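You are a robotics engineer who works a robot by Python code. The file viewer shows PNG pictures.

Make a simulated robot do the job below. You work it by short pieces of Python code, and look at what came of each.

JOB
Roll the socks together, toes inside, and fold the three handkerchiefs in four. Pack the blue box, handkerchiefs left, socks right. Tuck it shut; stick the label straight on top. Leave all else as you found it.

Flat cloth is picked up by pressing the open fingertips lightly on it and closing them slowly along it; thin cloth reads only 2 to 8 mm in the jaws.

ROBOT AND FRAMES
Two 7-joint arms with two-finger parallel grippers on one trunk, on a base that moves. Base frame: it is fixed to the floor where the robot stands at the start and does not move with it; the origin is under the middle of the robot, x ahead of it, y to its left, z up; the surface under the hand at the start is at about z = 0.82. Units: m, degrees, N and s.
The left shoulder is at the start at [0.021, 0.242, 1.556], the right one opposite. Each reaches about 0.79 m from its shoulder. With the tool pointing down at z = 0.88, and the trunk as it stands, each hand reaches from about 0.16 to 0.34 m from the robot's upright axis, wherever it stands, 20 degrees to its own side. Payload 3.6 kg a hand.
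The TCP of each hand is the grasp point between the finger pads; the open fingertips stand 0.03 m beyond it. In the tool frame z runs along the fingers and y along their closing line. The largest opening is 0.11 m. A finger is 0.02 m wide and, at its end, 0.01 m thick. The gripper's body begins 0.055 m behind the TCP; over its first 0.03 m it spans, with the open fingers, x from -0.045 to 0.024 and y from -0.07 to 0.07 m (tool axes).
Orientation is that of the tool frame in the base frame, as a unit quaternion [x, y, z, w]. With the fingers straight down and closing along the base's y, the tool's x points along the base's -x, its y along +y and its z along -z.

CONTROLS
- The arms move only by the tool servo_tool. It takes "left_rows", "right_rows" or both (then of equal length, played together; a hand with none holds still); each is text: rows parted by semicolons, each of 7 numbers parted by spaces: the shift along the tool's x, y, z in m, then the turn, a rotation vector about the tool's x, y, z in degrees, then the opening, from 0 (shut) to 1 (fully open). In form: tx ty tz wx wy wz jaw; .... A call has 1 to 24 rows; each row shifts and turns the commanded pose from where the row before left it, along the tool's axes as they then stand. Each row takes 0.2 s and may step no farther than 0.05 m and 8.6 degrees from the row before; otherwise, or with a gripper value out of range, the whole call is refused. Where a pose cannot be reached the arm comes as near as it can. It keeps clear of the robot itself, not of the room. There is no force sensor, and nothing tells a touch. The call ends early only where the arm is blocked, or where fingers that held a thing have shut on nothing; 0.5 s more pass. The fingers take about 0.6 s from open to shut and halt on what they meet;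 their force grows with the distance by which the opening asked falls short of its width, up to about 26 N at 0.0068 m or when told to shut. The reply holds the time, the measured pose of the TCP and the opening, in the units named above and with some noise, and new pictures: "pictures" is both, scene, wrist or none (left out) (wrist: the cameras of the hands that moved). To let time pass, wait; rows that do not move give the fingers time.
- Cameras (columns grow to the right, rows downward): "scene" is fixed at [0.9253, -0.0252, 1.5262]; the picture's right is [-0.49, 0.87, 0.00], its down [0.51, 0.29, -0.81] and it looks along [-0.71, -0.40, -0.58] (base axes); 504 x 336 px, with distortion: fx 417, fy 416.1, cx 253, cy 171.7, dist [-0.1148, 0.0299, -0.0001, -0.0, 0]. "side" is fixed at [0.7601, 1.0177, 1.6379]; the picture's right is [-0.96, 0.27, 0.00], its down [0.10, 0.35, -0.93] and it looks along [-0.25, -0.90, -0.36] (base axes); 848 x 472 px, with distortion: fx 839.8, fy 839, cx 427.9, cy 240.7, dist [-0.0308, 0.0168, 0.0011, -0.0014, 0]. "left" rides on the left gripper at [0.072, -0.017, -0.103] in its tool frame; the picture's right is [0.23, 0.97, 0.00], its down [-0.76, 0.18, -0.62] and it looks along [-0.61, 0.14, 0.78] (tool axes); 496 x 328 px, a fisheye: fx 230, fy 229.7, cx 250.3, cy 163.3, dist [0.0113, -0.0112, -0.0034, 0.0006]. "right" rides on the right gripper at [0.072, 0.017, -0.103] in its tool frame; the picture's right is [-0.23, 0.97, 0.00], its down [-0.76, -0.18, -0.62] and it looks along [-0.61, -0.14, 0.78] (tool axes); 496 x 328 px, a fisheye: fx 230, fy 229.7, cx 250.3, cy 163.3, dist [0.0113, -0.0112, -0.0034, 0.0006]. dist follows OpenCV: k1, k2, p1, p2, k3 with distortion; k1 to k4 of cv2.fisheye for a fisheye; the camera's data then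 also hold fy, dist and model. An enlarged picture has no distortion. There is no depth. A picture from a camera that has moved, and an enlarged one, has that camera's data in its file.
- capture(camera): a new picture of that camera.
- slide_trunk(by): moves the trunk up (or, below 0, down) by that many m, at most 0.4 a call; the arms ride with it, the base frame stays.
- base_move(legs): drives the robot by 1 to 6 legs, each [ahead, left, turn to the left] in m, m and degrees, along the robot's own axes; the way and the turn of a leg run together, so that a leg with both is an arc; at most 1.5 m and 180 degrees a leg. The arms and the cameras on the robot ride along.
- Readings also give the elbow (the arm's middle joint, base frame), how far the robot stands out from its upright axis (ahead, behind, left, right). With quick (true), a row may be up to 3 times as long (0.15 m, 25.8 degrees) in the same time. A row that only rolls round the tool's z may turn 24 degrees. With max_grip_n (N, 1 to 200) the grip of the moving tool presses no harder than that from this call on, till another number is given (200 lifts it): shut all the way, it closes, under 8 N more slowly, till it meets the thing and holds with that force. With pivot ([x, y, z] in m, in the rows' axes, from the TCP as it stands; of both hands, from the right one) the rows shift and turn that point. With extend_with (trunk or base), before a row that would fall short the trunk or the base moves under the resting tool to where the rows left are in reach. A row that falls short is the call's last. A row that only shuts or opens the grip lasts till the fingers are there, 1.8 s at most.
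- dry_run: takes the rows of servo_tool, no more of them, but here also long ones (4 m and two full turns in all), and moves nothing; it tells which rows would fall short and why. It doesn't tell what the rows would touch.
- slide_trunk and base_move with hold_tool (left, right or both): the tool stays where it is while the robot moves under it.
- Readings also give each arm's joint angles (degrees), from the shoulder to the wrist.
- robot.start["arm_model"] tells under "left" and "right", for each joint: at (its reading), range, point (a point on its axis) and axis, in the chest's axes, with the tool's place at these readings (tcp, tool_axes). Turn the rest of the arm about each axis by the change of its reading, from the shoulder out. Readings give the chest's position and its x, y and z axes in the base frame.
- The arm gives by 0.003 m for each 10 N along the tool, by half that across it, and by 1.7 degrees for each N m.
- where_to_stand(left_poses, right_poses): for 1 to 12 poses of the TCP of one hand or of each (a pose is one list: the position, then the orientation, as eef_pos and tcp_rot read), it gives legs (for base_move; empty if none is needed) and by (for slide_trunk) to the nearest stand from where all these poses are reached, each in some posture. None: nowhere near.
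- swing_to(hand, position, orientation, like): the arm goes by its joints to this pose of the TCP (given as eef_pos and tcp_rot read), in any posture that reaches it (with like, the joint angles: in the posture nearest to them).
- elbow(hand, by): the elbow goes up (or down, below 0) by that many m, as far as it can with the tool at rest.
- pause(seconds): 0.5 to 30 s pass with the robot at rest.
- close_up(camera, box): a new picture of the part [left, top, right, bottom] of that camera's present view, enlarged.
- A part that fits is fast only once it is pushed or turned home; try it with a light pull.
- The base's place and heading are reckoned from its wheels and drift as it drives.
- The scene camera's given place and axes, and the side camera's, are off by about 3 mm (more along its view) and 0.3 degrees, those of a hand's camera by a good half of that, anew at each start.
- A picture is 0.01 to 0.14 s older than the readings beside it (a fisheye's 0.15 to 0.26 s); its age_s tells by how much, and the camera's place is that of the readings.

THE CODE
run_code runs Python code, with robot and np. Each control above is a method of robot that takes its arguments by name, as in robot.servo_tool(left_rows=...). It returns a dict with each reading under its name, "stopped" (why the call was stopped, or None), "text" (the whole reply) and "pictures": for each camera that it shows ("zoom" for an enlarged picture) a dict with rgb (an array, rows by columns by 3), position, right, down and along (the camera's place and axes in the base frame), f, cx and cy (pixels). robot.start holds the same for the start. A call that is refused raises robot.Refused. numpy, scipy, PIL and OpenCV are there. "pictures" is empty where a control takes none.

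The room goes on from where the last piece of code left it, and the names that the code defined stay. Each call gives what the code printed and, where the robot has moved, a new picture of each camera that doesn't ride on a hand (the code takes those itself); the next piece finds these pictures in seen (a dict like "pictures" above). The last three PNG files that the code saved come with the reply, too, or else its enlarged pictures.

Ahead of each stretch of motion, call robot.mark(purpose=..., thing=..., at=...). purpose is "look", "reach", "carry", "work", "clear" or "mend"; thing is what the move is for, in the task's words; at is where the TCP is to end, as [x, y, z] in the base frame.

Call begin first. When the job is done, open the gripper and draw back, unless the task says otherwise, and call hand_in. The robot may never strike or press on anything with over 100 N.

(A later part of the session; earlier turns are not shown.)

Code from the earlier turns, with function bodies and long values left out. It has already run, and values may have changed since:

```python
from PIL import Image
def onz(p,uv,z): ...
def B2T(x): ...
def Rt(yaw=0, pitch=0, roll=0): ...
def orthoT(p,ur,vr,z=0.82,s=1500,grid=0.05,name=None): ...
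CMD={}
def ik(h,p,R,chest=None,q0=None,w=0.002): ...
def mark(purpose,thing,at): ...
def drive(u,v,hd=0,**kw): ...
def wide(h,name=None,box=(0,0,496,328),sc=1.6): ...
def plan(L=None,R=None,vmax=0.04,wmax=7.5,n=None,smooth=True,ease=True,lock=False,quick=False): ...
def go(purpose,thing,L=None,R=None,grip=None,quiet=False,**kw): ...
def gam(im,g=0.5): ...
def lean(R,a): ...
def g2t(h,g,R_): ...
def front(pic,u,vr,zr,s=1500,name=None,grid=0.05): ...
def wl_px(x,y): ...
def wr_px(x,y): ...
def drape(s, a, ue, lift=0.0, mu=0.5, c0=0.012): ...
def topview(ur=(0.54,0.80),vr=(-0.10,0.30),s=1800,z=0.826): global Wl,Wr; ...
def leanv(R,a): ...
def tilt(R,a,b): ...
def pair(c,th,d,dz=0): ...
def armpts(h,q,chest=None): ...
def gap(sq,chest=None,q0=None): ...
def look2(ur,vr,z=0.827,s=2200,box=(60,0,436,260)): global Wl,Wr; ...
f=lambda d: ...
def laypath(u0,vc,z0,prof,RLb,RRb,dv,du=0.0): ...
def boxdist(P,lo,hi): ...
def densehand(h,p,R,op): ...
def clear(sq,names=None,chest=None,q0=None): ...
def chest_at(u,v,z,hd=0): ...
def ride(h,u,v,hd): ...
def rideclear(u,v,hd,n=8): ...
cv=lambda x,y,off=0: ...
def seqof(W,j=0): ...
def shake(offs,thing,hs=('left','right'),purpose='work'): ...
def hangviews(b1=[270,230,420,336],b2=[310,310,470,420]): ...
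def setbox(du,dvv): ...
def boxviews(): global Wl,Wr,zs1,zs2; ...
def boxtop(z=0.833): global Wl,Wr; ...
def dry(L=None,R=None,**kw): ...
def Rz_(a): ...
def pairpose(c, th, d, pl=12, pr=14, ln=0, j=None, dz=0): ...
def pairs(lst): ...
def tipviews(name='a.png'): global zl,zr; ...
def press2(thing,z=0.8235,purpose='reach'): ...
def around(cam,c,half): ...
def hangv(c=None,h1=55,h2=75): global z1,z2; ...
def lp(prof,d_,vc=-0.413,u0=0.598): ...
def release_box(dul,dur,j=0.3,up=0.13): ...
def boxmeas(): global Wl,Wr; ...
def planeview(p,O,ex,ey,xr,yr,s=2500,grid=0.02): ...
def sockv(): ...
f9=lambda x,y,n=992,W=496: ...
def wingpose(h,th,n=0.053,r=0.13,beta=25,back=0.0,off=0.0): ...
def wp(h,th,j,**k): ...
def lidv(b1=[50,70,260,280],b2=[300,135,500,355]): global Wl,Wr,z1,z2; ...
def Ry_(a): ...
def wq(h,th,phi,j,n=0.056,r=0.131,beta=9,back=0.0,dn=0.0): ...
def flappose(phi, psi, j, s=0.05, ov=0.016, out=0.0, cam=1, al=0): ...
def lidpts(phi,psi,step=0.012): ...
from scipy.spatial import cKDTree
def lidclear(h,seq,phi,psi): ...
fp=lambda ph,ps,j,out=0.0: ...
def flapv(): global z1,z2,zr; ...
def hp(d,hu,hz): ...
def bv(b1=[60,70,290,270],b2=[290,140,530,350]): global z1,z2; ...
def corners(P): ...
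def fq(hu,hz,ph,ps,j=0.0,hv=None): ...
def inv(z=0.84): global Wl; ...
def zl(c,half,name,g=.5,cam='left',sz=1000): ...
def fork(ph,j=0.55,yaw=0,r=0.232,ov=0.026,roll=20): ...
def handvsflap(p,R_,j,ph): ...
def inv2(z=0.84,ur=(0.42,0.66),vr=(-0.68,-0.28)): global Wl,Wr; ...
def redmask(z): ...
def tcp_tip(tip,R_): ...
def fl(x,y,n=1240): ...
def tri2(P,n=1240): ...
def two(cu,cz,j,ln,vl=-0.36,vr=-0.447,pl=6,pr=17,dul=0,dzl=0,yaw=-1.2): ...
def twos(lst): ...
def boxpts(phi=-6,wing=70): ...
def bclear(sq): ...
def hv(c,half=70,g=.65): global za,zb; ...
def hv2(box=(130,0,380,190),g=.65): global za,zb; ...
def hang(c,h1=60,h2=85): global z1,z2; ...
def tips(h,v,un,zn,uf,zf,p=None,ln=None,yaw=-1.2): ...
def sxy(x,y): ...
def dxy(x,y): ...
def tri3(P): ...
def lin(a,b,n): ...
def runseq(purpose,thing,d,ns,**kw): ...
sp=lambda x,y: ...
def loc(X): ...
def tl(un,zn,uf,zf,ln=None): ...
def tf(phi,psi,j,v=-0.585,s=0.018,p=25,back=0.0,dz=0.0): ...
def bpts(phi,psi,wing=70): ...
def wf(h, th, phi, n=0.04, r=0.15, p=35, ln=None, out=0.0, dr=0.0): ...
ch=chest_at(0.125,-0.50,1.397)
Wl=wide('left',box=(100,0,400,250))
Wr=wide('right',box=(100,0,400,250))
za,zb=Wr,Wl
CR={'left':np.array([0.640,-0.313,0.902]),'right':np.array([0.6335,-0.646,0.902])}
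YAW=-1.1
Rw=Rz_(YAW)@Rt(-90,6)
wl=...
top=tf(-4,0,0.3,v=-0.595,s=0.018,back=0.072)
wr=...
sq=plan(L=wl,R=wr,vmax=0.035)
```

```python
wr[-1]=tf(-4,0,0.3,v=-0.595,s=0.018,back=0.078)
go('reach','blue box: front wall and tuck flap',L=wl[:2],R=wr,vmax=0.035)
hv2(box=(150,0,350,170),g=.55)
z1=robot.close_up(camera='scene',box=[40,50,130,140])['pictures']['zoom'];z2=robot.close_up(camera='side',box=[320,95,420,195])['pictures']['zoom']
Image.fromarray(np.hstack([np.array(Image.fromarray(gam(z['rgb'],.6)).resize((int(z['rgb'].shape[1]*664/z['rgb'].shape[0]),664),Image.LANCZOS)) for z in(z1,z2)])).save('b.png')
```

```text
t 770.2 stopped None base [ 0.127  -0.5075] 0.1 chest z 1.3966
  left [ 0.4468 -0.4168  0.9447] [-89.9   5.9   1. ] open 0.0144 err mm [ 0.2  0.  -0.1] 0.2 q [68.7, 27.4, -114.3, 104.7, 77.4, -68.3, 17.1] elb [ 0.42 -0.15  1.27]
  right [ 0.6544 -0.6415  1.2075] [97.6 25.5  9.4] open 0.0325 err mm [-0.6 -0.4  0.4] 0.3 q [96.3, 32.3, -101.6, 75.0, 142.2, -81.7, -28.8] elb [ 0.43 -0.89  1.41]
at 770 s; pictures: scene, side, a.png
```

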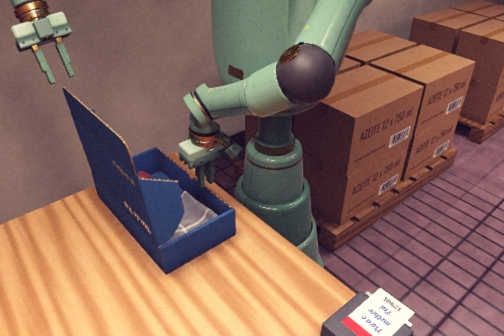

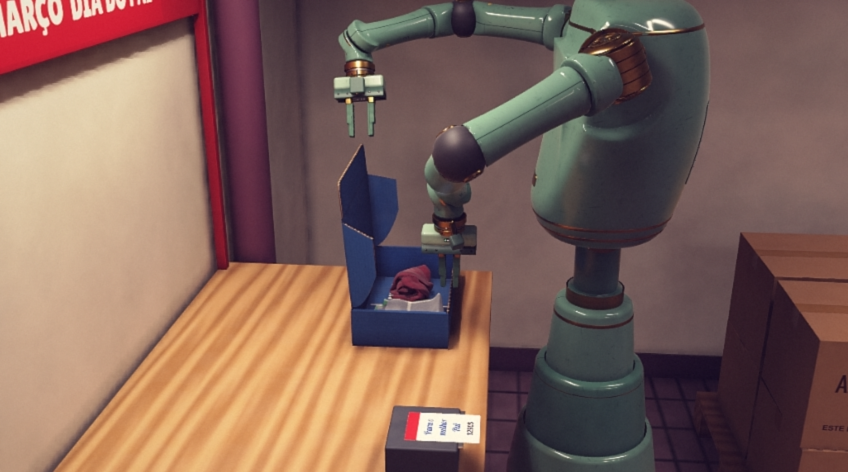

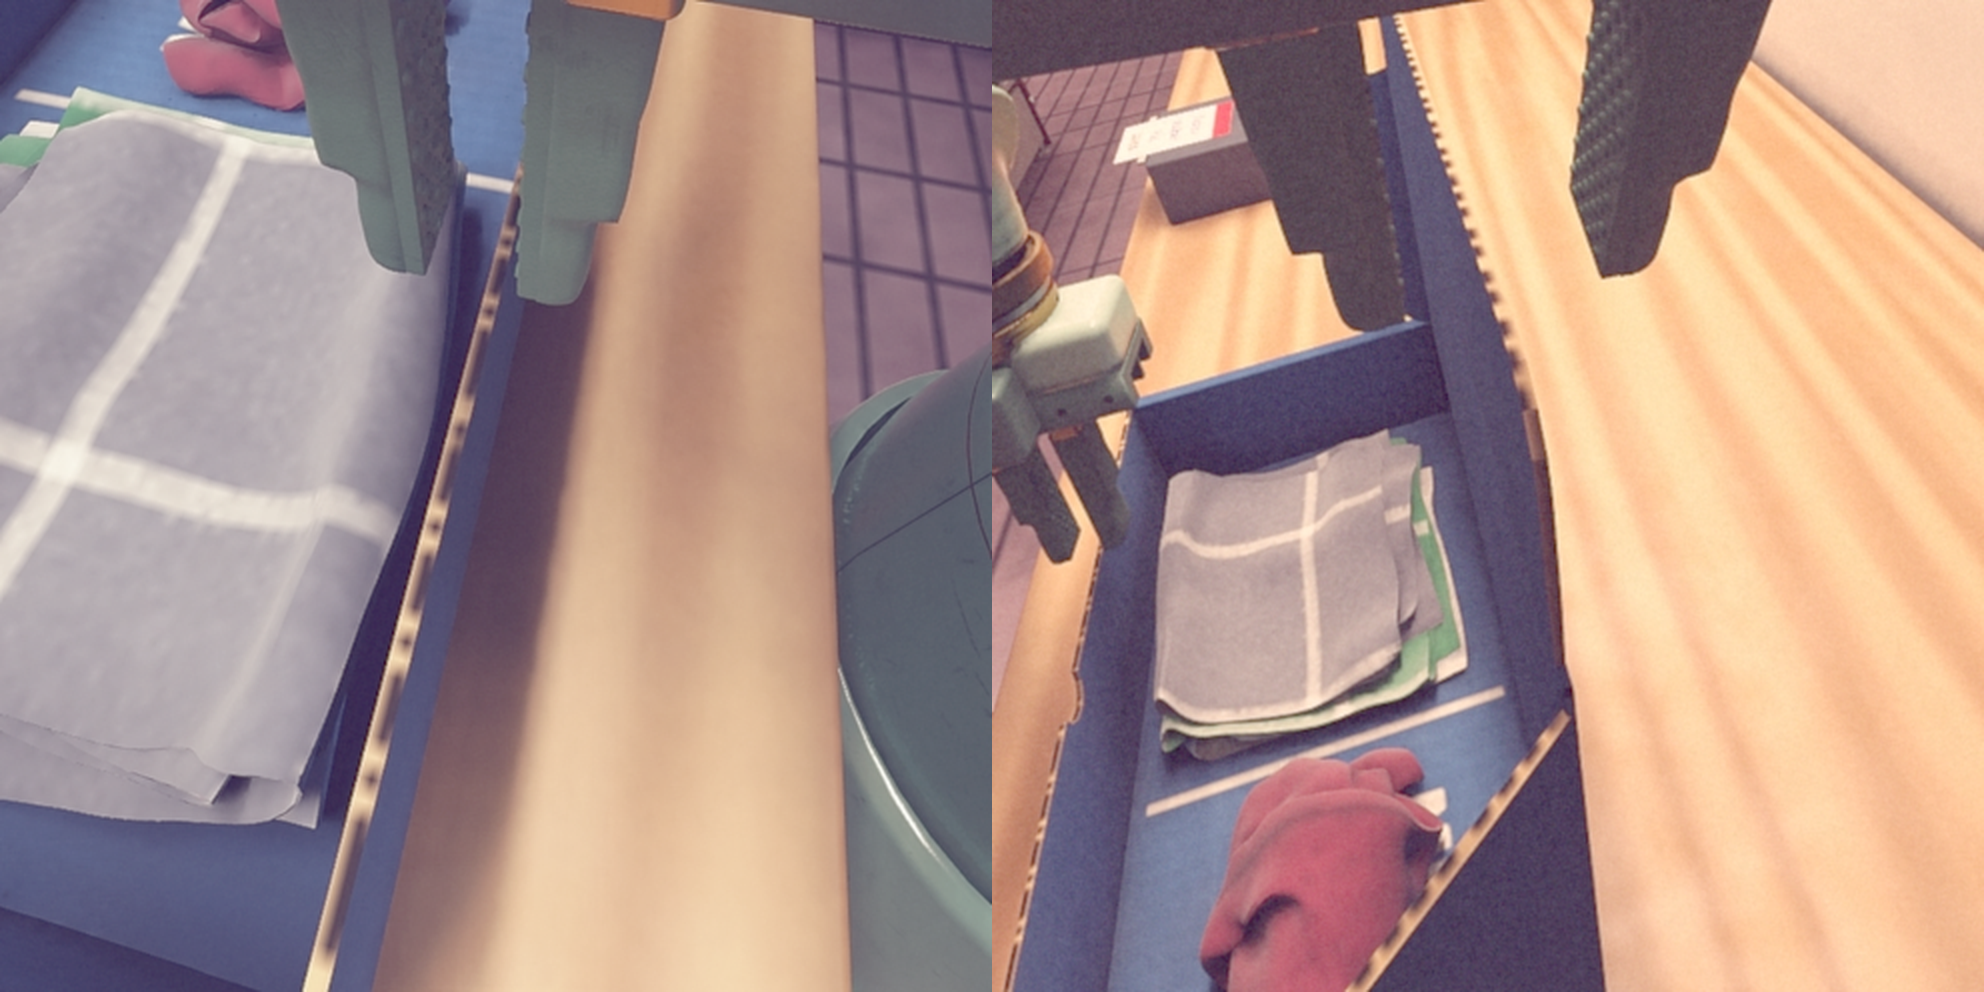

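```python
print('wall',[np.round(B2T(onz(zb,fl(*p,992),0.903)),4) for p in [(497,258),(478,350),(400,665),(320,975)]])
print('L tips',[np.round(B2T(onz(zb,fl(*p,992),0.914)),4) for p in [(427,275),(517,297)]])
print('flap top',[np.round(B2T(onz(za,fl(p[0]-992,p[1],992),1.162)),4) for p in [(1400,25),(1450,170),(1490,285),(1515,360)]])
print('R tips',[np.round(B2T(onz(za,fl(p[0]-992,p[1],992),1.1762)),4) for p in [(1405,318),(1600,277)]])
for z in(1.088,1.092,1.096): print('creaseR',np.round(B2T(onz(za,fl(1562-992,665,992),z)),4),'wing root',np.round(B2T(onz(za,fl(1566-992,712,992),z-0.006)),4))
print(tf(-4,0,0)[0],CR['right']+Rz_(YAW)@Ry_(4)@np.array([0,0.004,0.19]),CR['right']+Rz_(YAW)@Ry_(4)@np.array([0,0.04,0.26]))
```

```text
wall [array([ 0.4481, -0.4254,  0.903 ]), array([ 0.4474, -0.4061,  0.903 ]), array([ 0.4473, -0.3585,  0.903 ]), array([ 0.4476, -0.3282,  0.903 ])]
L tips [array([ 0.4577, -0.412 ,  0.914 ]), array([ 0.442 , -0.4112,  0.914 ])]
flap top [array([ 0.6548, -0.4673,  1.162 ]), array([ 0.6532, -0.5701,  1.162 ]), array([ 0.6526, -0.6161,  1.162 ]), array([ 0.6521, -0.6376,  1.162 ])]
R tips [array([ 0.6357, -0.6358,  1.1762]), array([ 0.6688, -0.6395,  1.1762])]
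creaseR [ 0.648 -0.647  1.088] wing root [ 0.6463 -0.6525  1.082 ]
creaseR [ 0.6478 -0.6492  1.092 ] wing root [ 0.6462 -0.6546  1.086 ]
creaseR [ 0.6477 -0.6515  1.096 ] wing root [ 0.6461 -0.6566  1.09  ]
[ 0.6508 -0.598   1.1366] [ 0.6468 -0.6423  1.0915] [ 0.6524 -0.6064  1.1614]
at 770 s; pictures: none, as the robot has not moved
```

```python
pL=tcp_tip((0.4447,-0.42,0.882),Rw)
go('reach','blue box: front wall and tuck flap',L=[(tcp_tip((0.445,-0.42,0.90),Rw),Rw,0.13),(pL,Rw,0.12)],R=[tf(-4,0,0.2,v=-0.595,back=0.03),tf(-4,0,0.12,v=-0.595)],vmax=0.022)
go('reach','blue box: front wall and tuck flap',L=[(pL,Rw,0.0)],R=[tf(-4,0,0.0,v=-0.595)],n=3)
def sideview(name='b.png',b=[300,110,500,360]):
    global z1,z2
    z1=robot.close_up(camera='scene',box=[30,50,260,285])['pictures']['zoom'];z2=robot.close_up(camera='side',box=b)['pictures']['zoom']
    A=np.array(Image.fromarray(gam(z1['rgb'],.65)).resize((1260,830),Image.LANCZOS))[:,180:1080];B=np.array(Image.fromarray(gam(z2['rgb'],.6)).resize((1484,830),Image.LANCZOS))[:,330:1180]
    Image.fromarray(np.hstack([A,B])).save(name)
sideview('a.png')
go('work','tuck flap: fold its crease',R=[tf(-4,ps,0.0,v=-0.595,dz=0.001*ps/24) for ps in(8,16,24)],wmax=4)
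sideview('b.png')
```

```text
t 771.7 stopped None base [ 0.1271 -0.5076] 0.1 chest z 1.3981
  left [ 0.4446 -0.4166  0.9123] [-89.9   5.9   1. ] open 0.0144 err mm [-0.2  0.3  0.5] 0.2 q [64.5, 25.8, -114.8, 99.2, 73.9, -64.9, 14.6] elb [ 0.41 -0.15  1.25]
  right [ 0.6501 -0.6087  1.1368] [98.  25.2  9.8] open 0.0134 err mm [-0.6 -0.7  0.2] 0.3 q [89.4, 27.2, -103.8, 72.8, 135.5, -72.4, -31.4] elb [ 0.44 -0.87  1.38]
t 773.4 stopped None base [ 0.127  -0.5075] 0.1 chest z 1.3981
  left [ 0.445  -0.4165  0.9122] [-89.9   5.9   0.9] open 0.0027 err mm [0.2 0.3 0.4] 0.3 q [64.5, 25.8, -114.8, 99.1, 73.9, -64.9, 14.8] elb [ 0.41 -0.15  1.25]
  right [ 0.6506 -0.6085  1.1367] [97.8 25.4  9.6] open 0.0025 err mm [-0.1 -0.5  0.1] 0.2 q [89.2, 27.3, -103.6, 72.8, 135.4, -72.2, -31.5] elb [ 0.44 -0.87  1.38]
t 775.0 stopped None base [ 0.1271 -0.5076] 0.1 chest z 1.3964
  left [ 0.4451 -0.4166  0.9123] [-88.2   5.9   2.4] open 0.0027 err mm [0.4 0.3 0.5] 0.5 q [64.6, 25.9, -114.7, 99.4, 73.8, -65.0, 15.1] elb [ 0.41 -0.15  1.25]
  right [ 0.6305 -0.6073  1.1352] [ 54.5  31.2 -39.2] open 0.0025 err mm [-1.6  0.4  0.2] 1.0 q [93.8, 36.6, -111.2, 99.1, 94.4, -45.8, -15.7] elb [ 0.42 -0.91  1.4 ]
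at 775 s; pictures: scene, side, a.png, b.png
```

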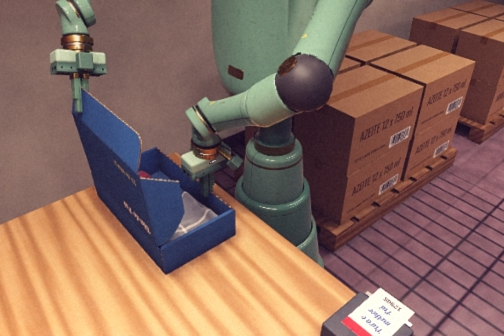

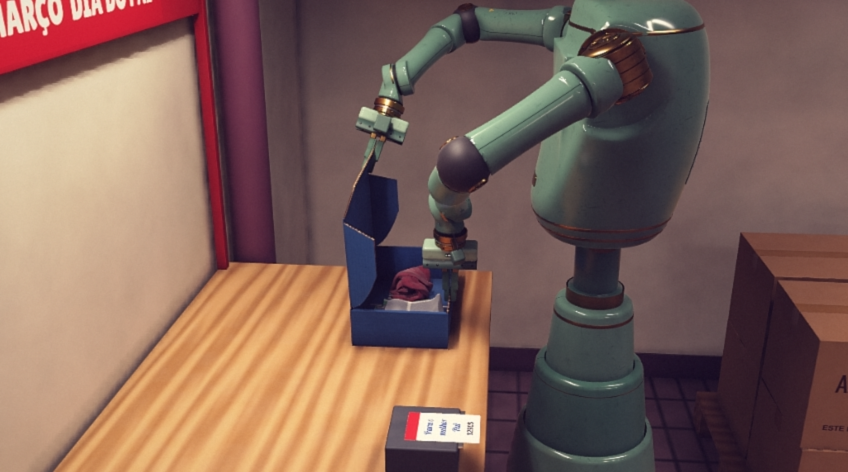

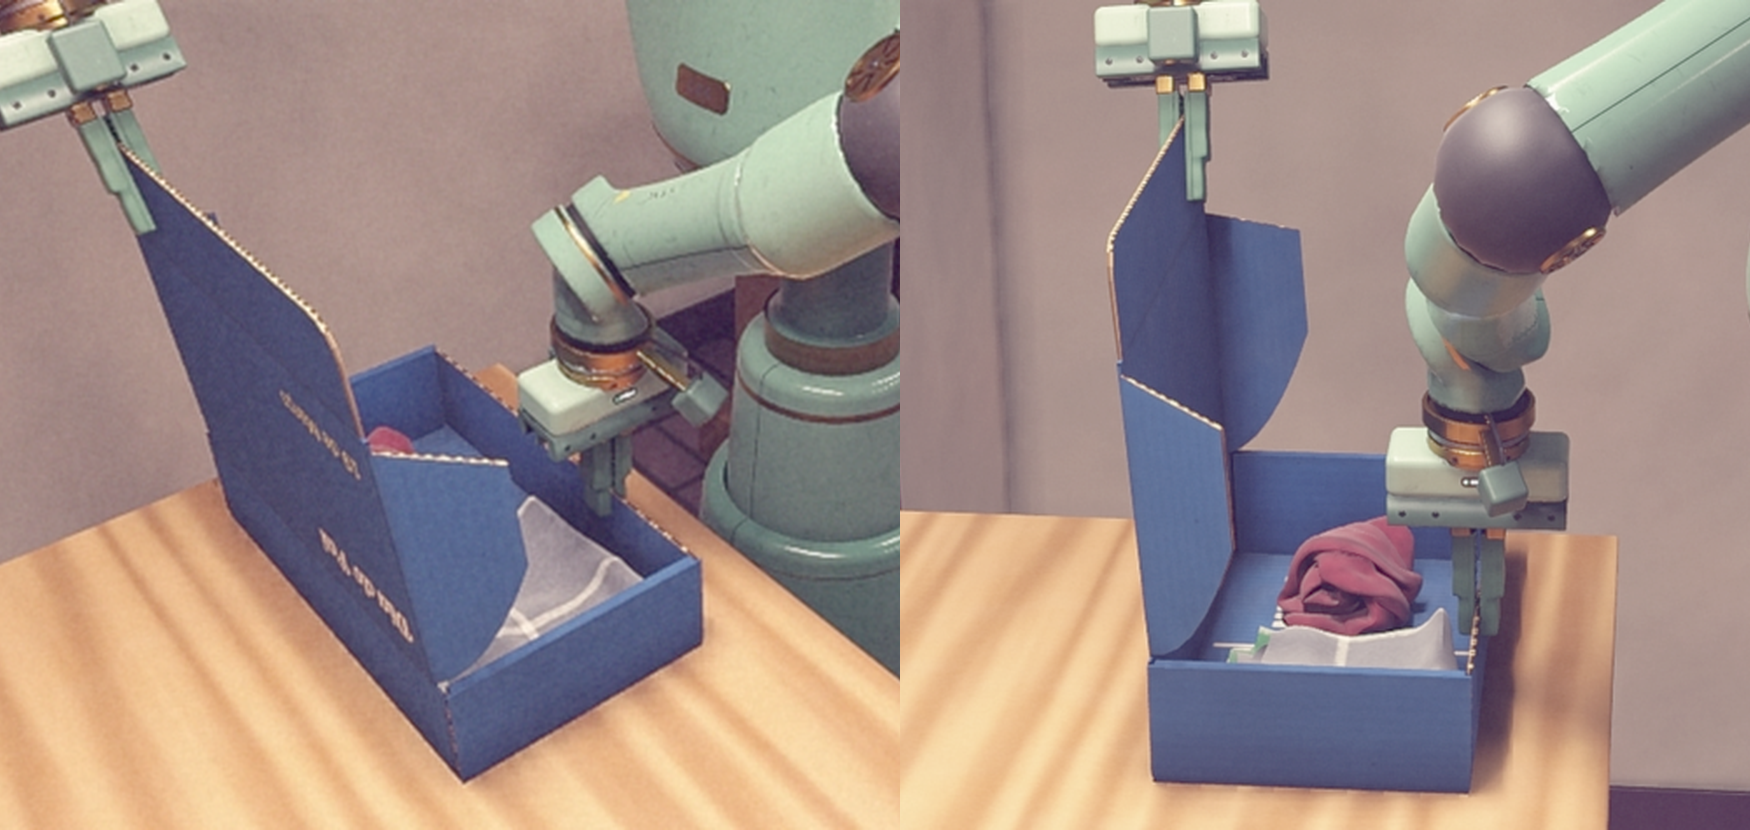

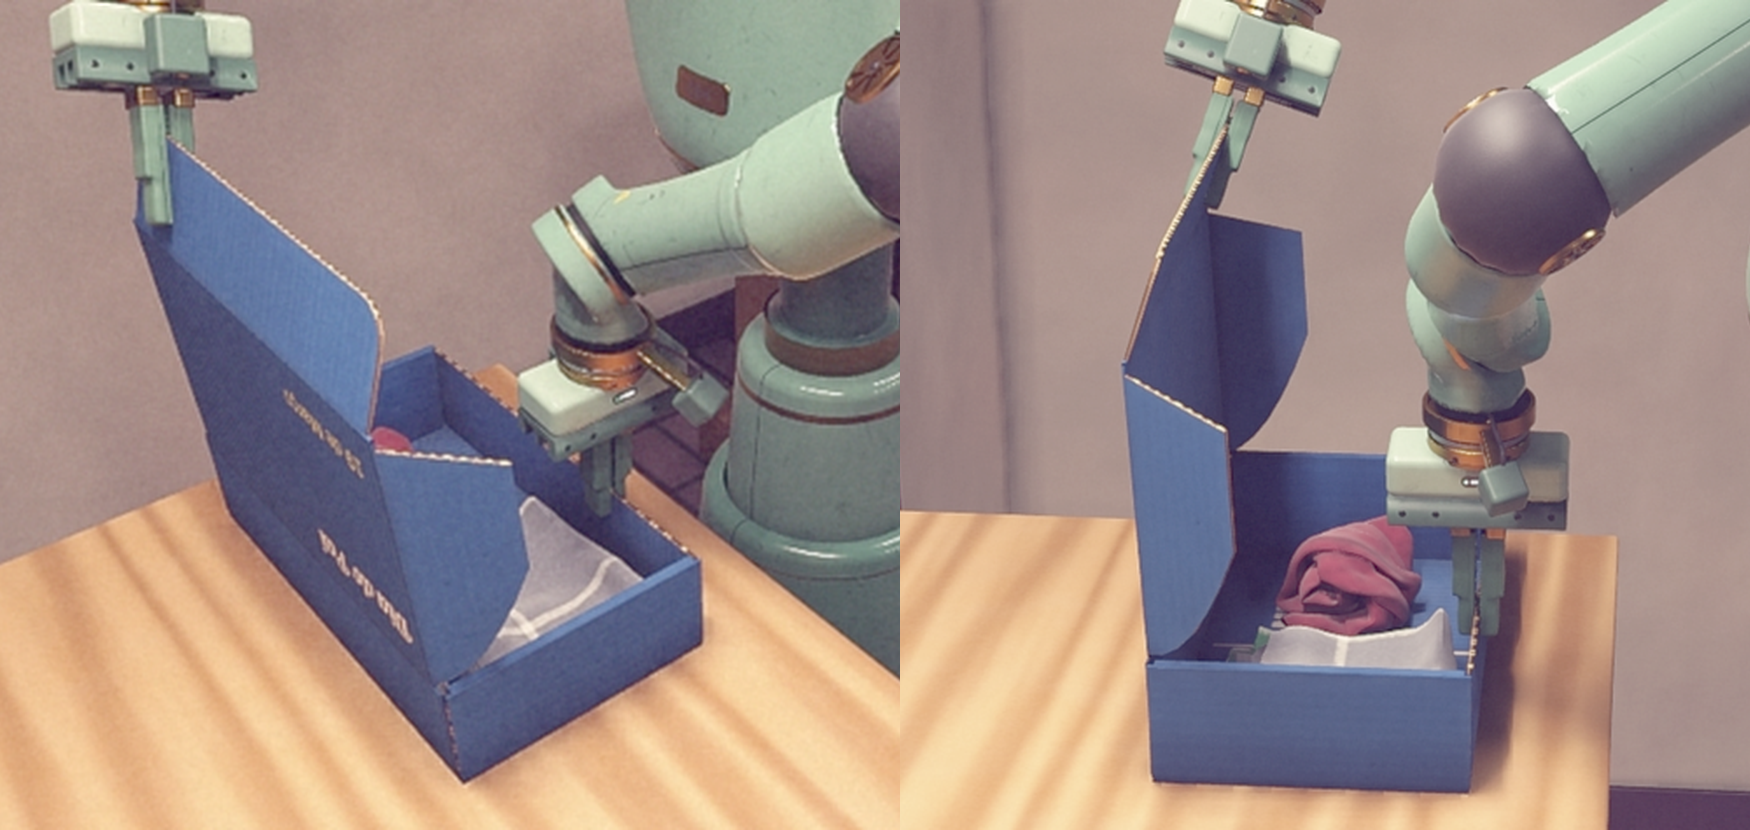

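```python
T_=lambda ps,j=0.0,**k: tf(-4,ps,j,v=-0.595,dz=0.001,**k)
for ps in (40,66,90,106): print(ps,cKDTree(bpts(-4,ps,70)).query(densehand('right',*T_(ps)[:2],0.003)[36:])[0].min().round(3))
go('work','tuck flap: fold its crease',R=[T_(ps) for ps in(32,40,48,57,66)],wmax=5)
sideview('b.png')
```

```text
40 0.017
66 0.017
90 0.016
106 0.014
t 777.3 stopped None base [ 0.127  -0.5075] 0.1 chest z 1.3964
  left [ 0.4448 -0.4166  0.9122] [-88.2   5.9   2.4] open 0.0027 err mm [0.  0.3 0.4] 0.5 q [64.6, 25.8, -114.8, 99.4, 73.8, -65.1, 15.2] elb [ 0.41 -0.15  1.25]
  right [ 0.6065 -0.6077  1.1149] [ 27.2  64.5 -76.9] open 0.0025 err mm [-1.1 -0.5  1.2] 0.6 q [64.9, 44.9, -98.6, 116.8, 6.1, -55.8, 25.0] elb [ 0.37 -0.95  1.28]
at 777 s; pictures: scene, side, b.png
```

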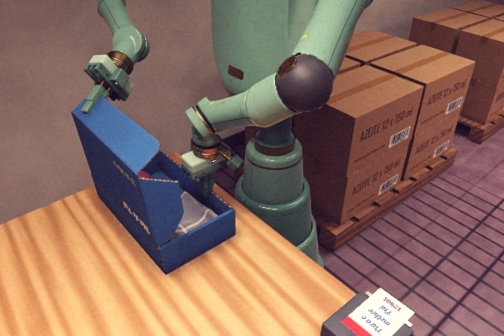

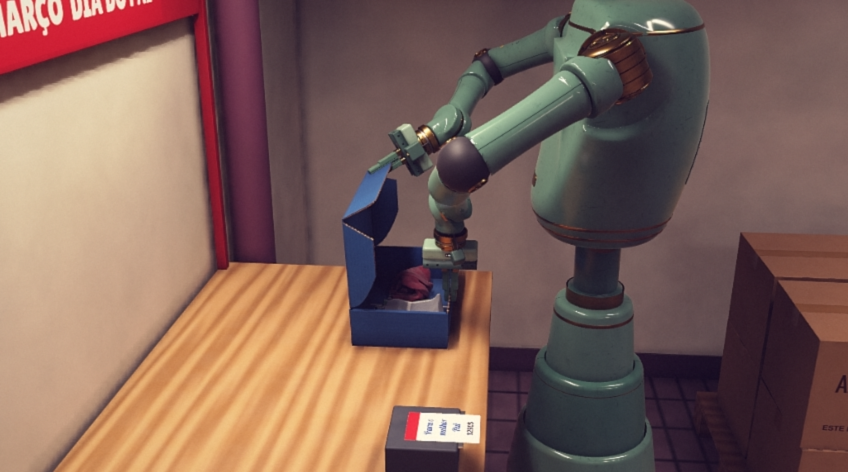

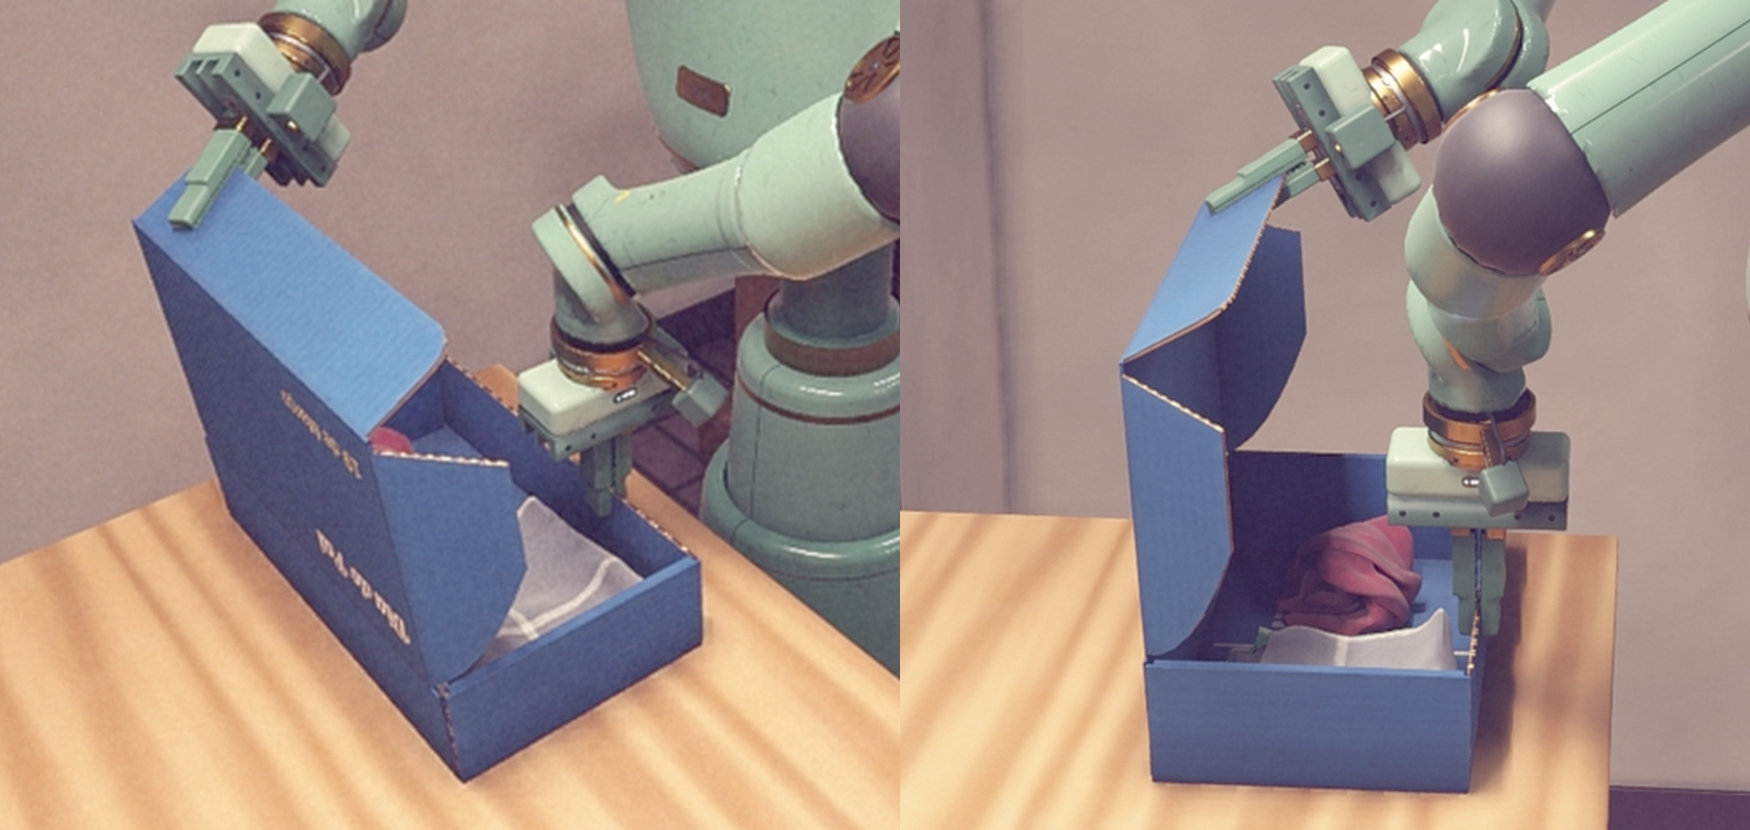

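```python
go('work','tuck flap: fold its crease',R=[T_(ps) for ps in(74,82,90,98,106)],wmax=5)
sideview('a.png')
go('work','tuck flap: fold its crease',R=[T_(98),T_(90),T_(83,0.05),T_(78,0.22)],wmax=6)
sideview('b.png')
```

```text
t 779.4 stopped None base [ 0.127  -0.5075] 0.1 chest z 1.3959
  left [ 0.4451 -0.4166  0.9122] [-88.6   6.1   1.9] open 0.0027 err mm [0.4 0.3 0.4] 0.6 q [64.6, 26.1, -114.6, 99.6, 73.6, -64.8, 15.2] elb [ 0.41 -0.15  1.25]
  right [ 0.6024 -0.6074  1.0837] [ 24.8 100.7 -94.9] open 0.0024 err mm [-1.  -0.3  0.6] 0.5 q [45.5, 36.9, -97.5, 95.0, -58.3, -70.1, 55.8] elb [ 0.34 -0.91  1.2 ]
t 781.0 stopped None base [ 0.127  -0.5075] 0.1 chest z 1.3963
  left [ 0.4447 -0.4165  0.9122] [-88.9   6.    1.8] open 0.0027 err mm [-0.1  0.3  0.4] 0.5 q [64.6, 26.0, -114.7, 99.6, 73.7, -65.0, 15.2] elb [ 0.41 -0.15  1.25]
  right [ 0.603  -0.6075  1.1048] [ 24.8  75.7 -83. ] open 0.0246 err mm [-1.1 -0.4 -0.2] 0.2 q [55.4, 43.9, -96.0, 113.8, -16.6, -58.4, 31.9] elb [ 0.35 -0.94  1.25]
at 781 s; pictures: scene, side, a.png, b.png
```

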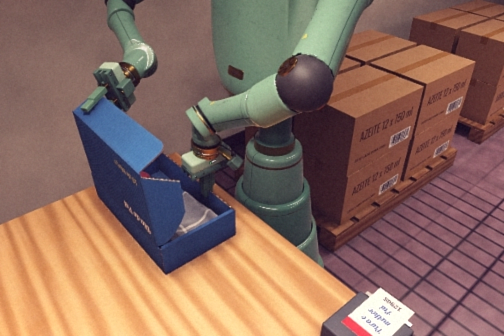

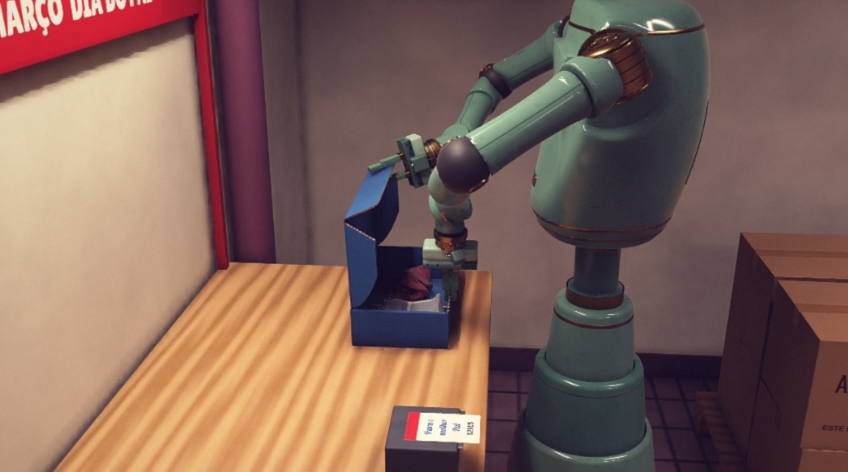

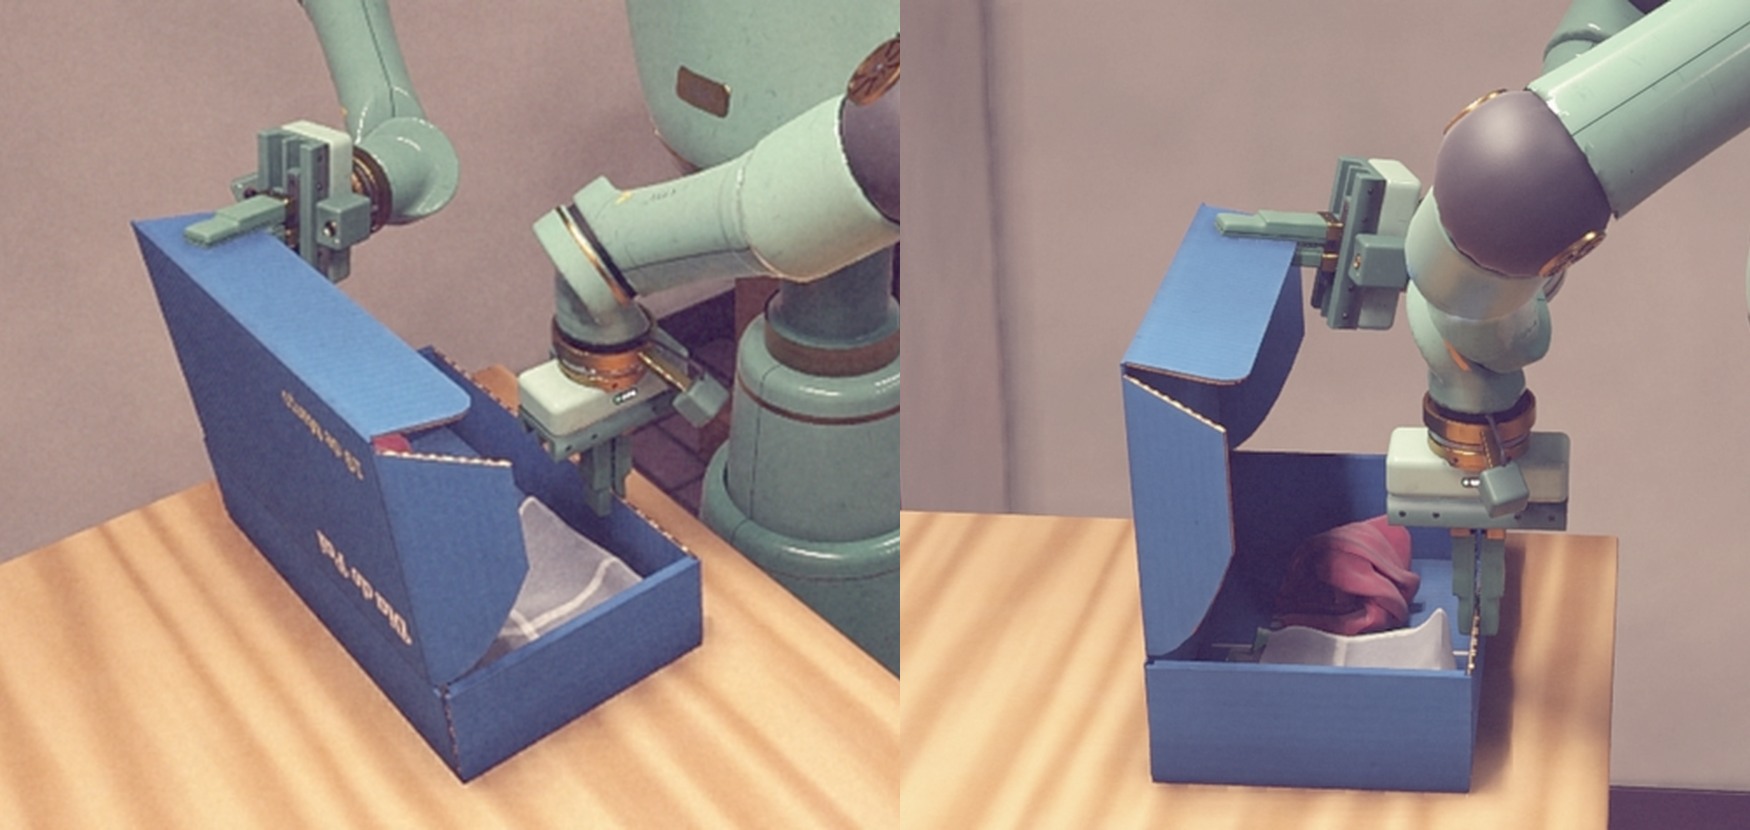

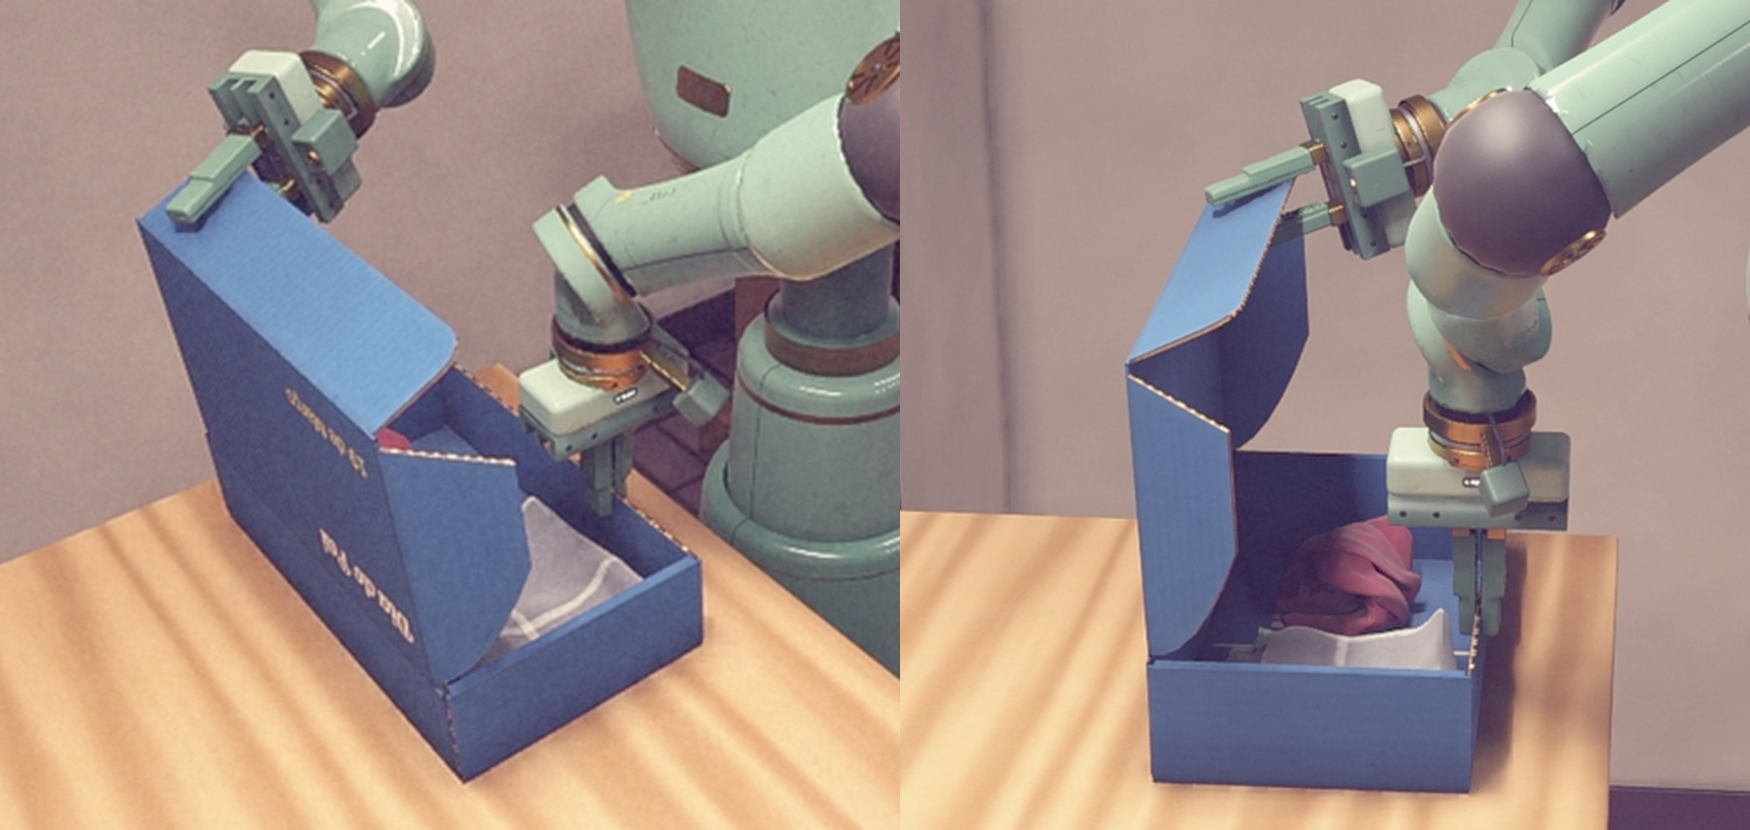

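```python
W_=lambda h,th,ph,**k: wf(h,th,ph,n=0.035,r=0.155,**k)
wr=[T_(76,0.24,back=0.04),T_(72,0.24,back=0.078),(np.array([0.545,-0.70,1.125]),Rz_(YAW)@lean(Rt(90,30),45),0.1),(np.array([0.585,-0.725,1.095]),Rz_(YAW)@lean(Rt(90,35),18),0.0),W_('right',62,-3,out=0.012)]
wl=[(pL,Rw,0.14),(tcp_tip((0.446,-0.415,0.925),Rw),Rw,0.14),(np.array([0.485,-0.33,1.02]),Rz_(YAW)@lean(Rt(-90,18),4),0.1),(np.array([0.56,-0.245,1.07]),Rz_(YAW)@lean(Rt(-90,32),8),0.0),W_('left',62,-3,out=0.012)]
BT=cKDTree(bpts(-3,72,65));sq=plan(L=wl[1:],R=wr,vmax=0.03);bclear(sq);dry(L=wl[1:],R=wr,vmax=0.03);print(wl[-1][0],wr[-1][0])
```

```text
left [0.009 0.012 0.029 0.046 0.059 0.047 0.033 0.024 0.033 0.033 0.02  0.014 0.011 0.012]
right [0.015 0.021 0.023 0.023 0.026 0.024 0.027 0.035 0.043 0.039 0.033 0.03  0.018 0.012]
every row is in reach
[ 0.6216 -0.2589  1.0767] [ 0.6131 -0.6994  1.0767]
at 781 s; pictures: scene, side
```

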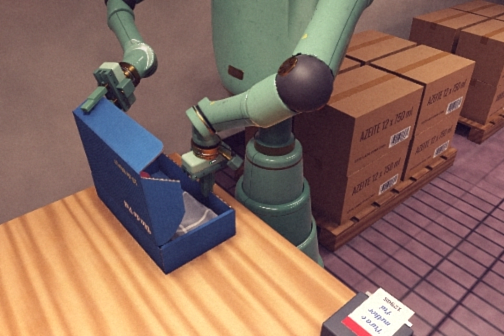

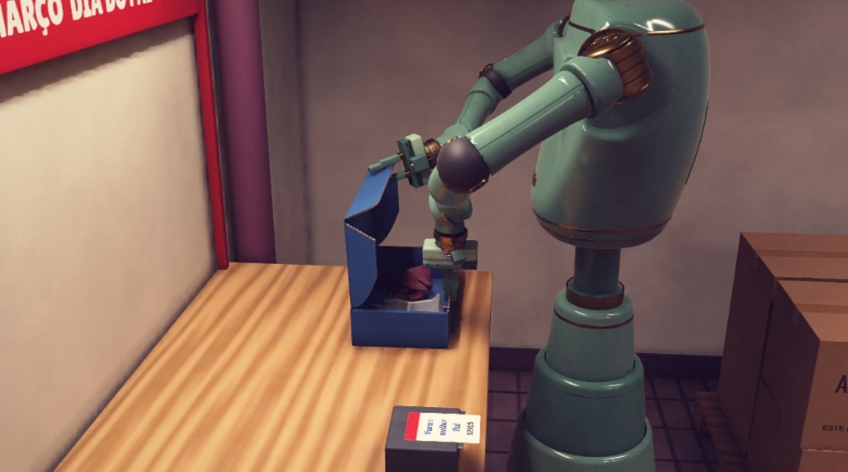

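```python
runseq('clear','tuck flap',dict(right=wr[:2],left=[(pL,Rw,0.0),wl[0]]),[2,2])
go('reach','side wings of the lid',L=wl[1:],R=wr[2:],vmax=0.03)
sideview('b.png');hv2(box=(130,0,370,190),g=.55)
```

```text
t 782.3 stopped None base [ 0.127  -0.5075] 0.1 chest z 1.3963
  left [ 0.4451 -0.4165  0.9116] [-90.8   6.    0.6] open 0.0154 err mm [ 0.3  0.4 -0.2] 0.3 q [64.6, 25.9, -114.8, 99.4, 73.9, -64.8, 14.2] elb [ 0.41 -0.15  1.25]
  right [ 0.5392 -0.6398  1.1355] [ 25.5  70.3 -80.2] open 0.0276 err mm [-0.3 -0.9 -0.4] 0.2 q [56.8, 55.4, -97.6, 132.0, -6.4, -64.0, 28.2] elb [ 0.32 -0.99  1.28]
t 785.9 stopped None base [ 0.127  -0.5075] 0.1 chest z 1.3969
  left [ 0.622  -0.259   1.0765] [-78.6  36.   15.5] open 0.0 err mm [ 0.4 -0.1 -0.2] 0.2 q [74.0, 53.5, -94.7, 83.4, 131.2, -57.7, -64.7] elb [ 0.36 -0.03  1.33]
  right [ 0.6122 -0.7002  1.0767] [ 76.2  36.  -15.7] open 0.0 err mm [-0.9 -0.9  0. ] 0.1 q [88.5, 47.4, -116.9, 90.1, 132.2, -39.9, -62.1] elb [ 0.38 -0.96  1.37]
at 786 s; pictures: scene, side, b.png, a.png
```

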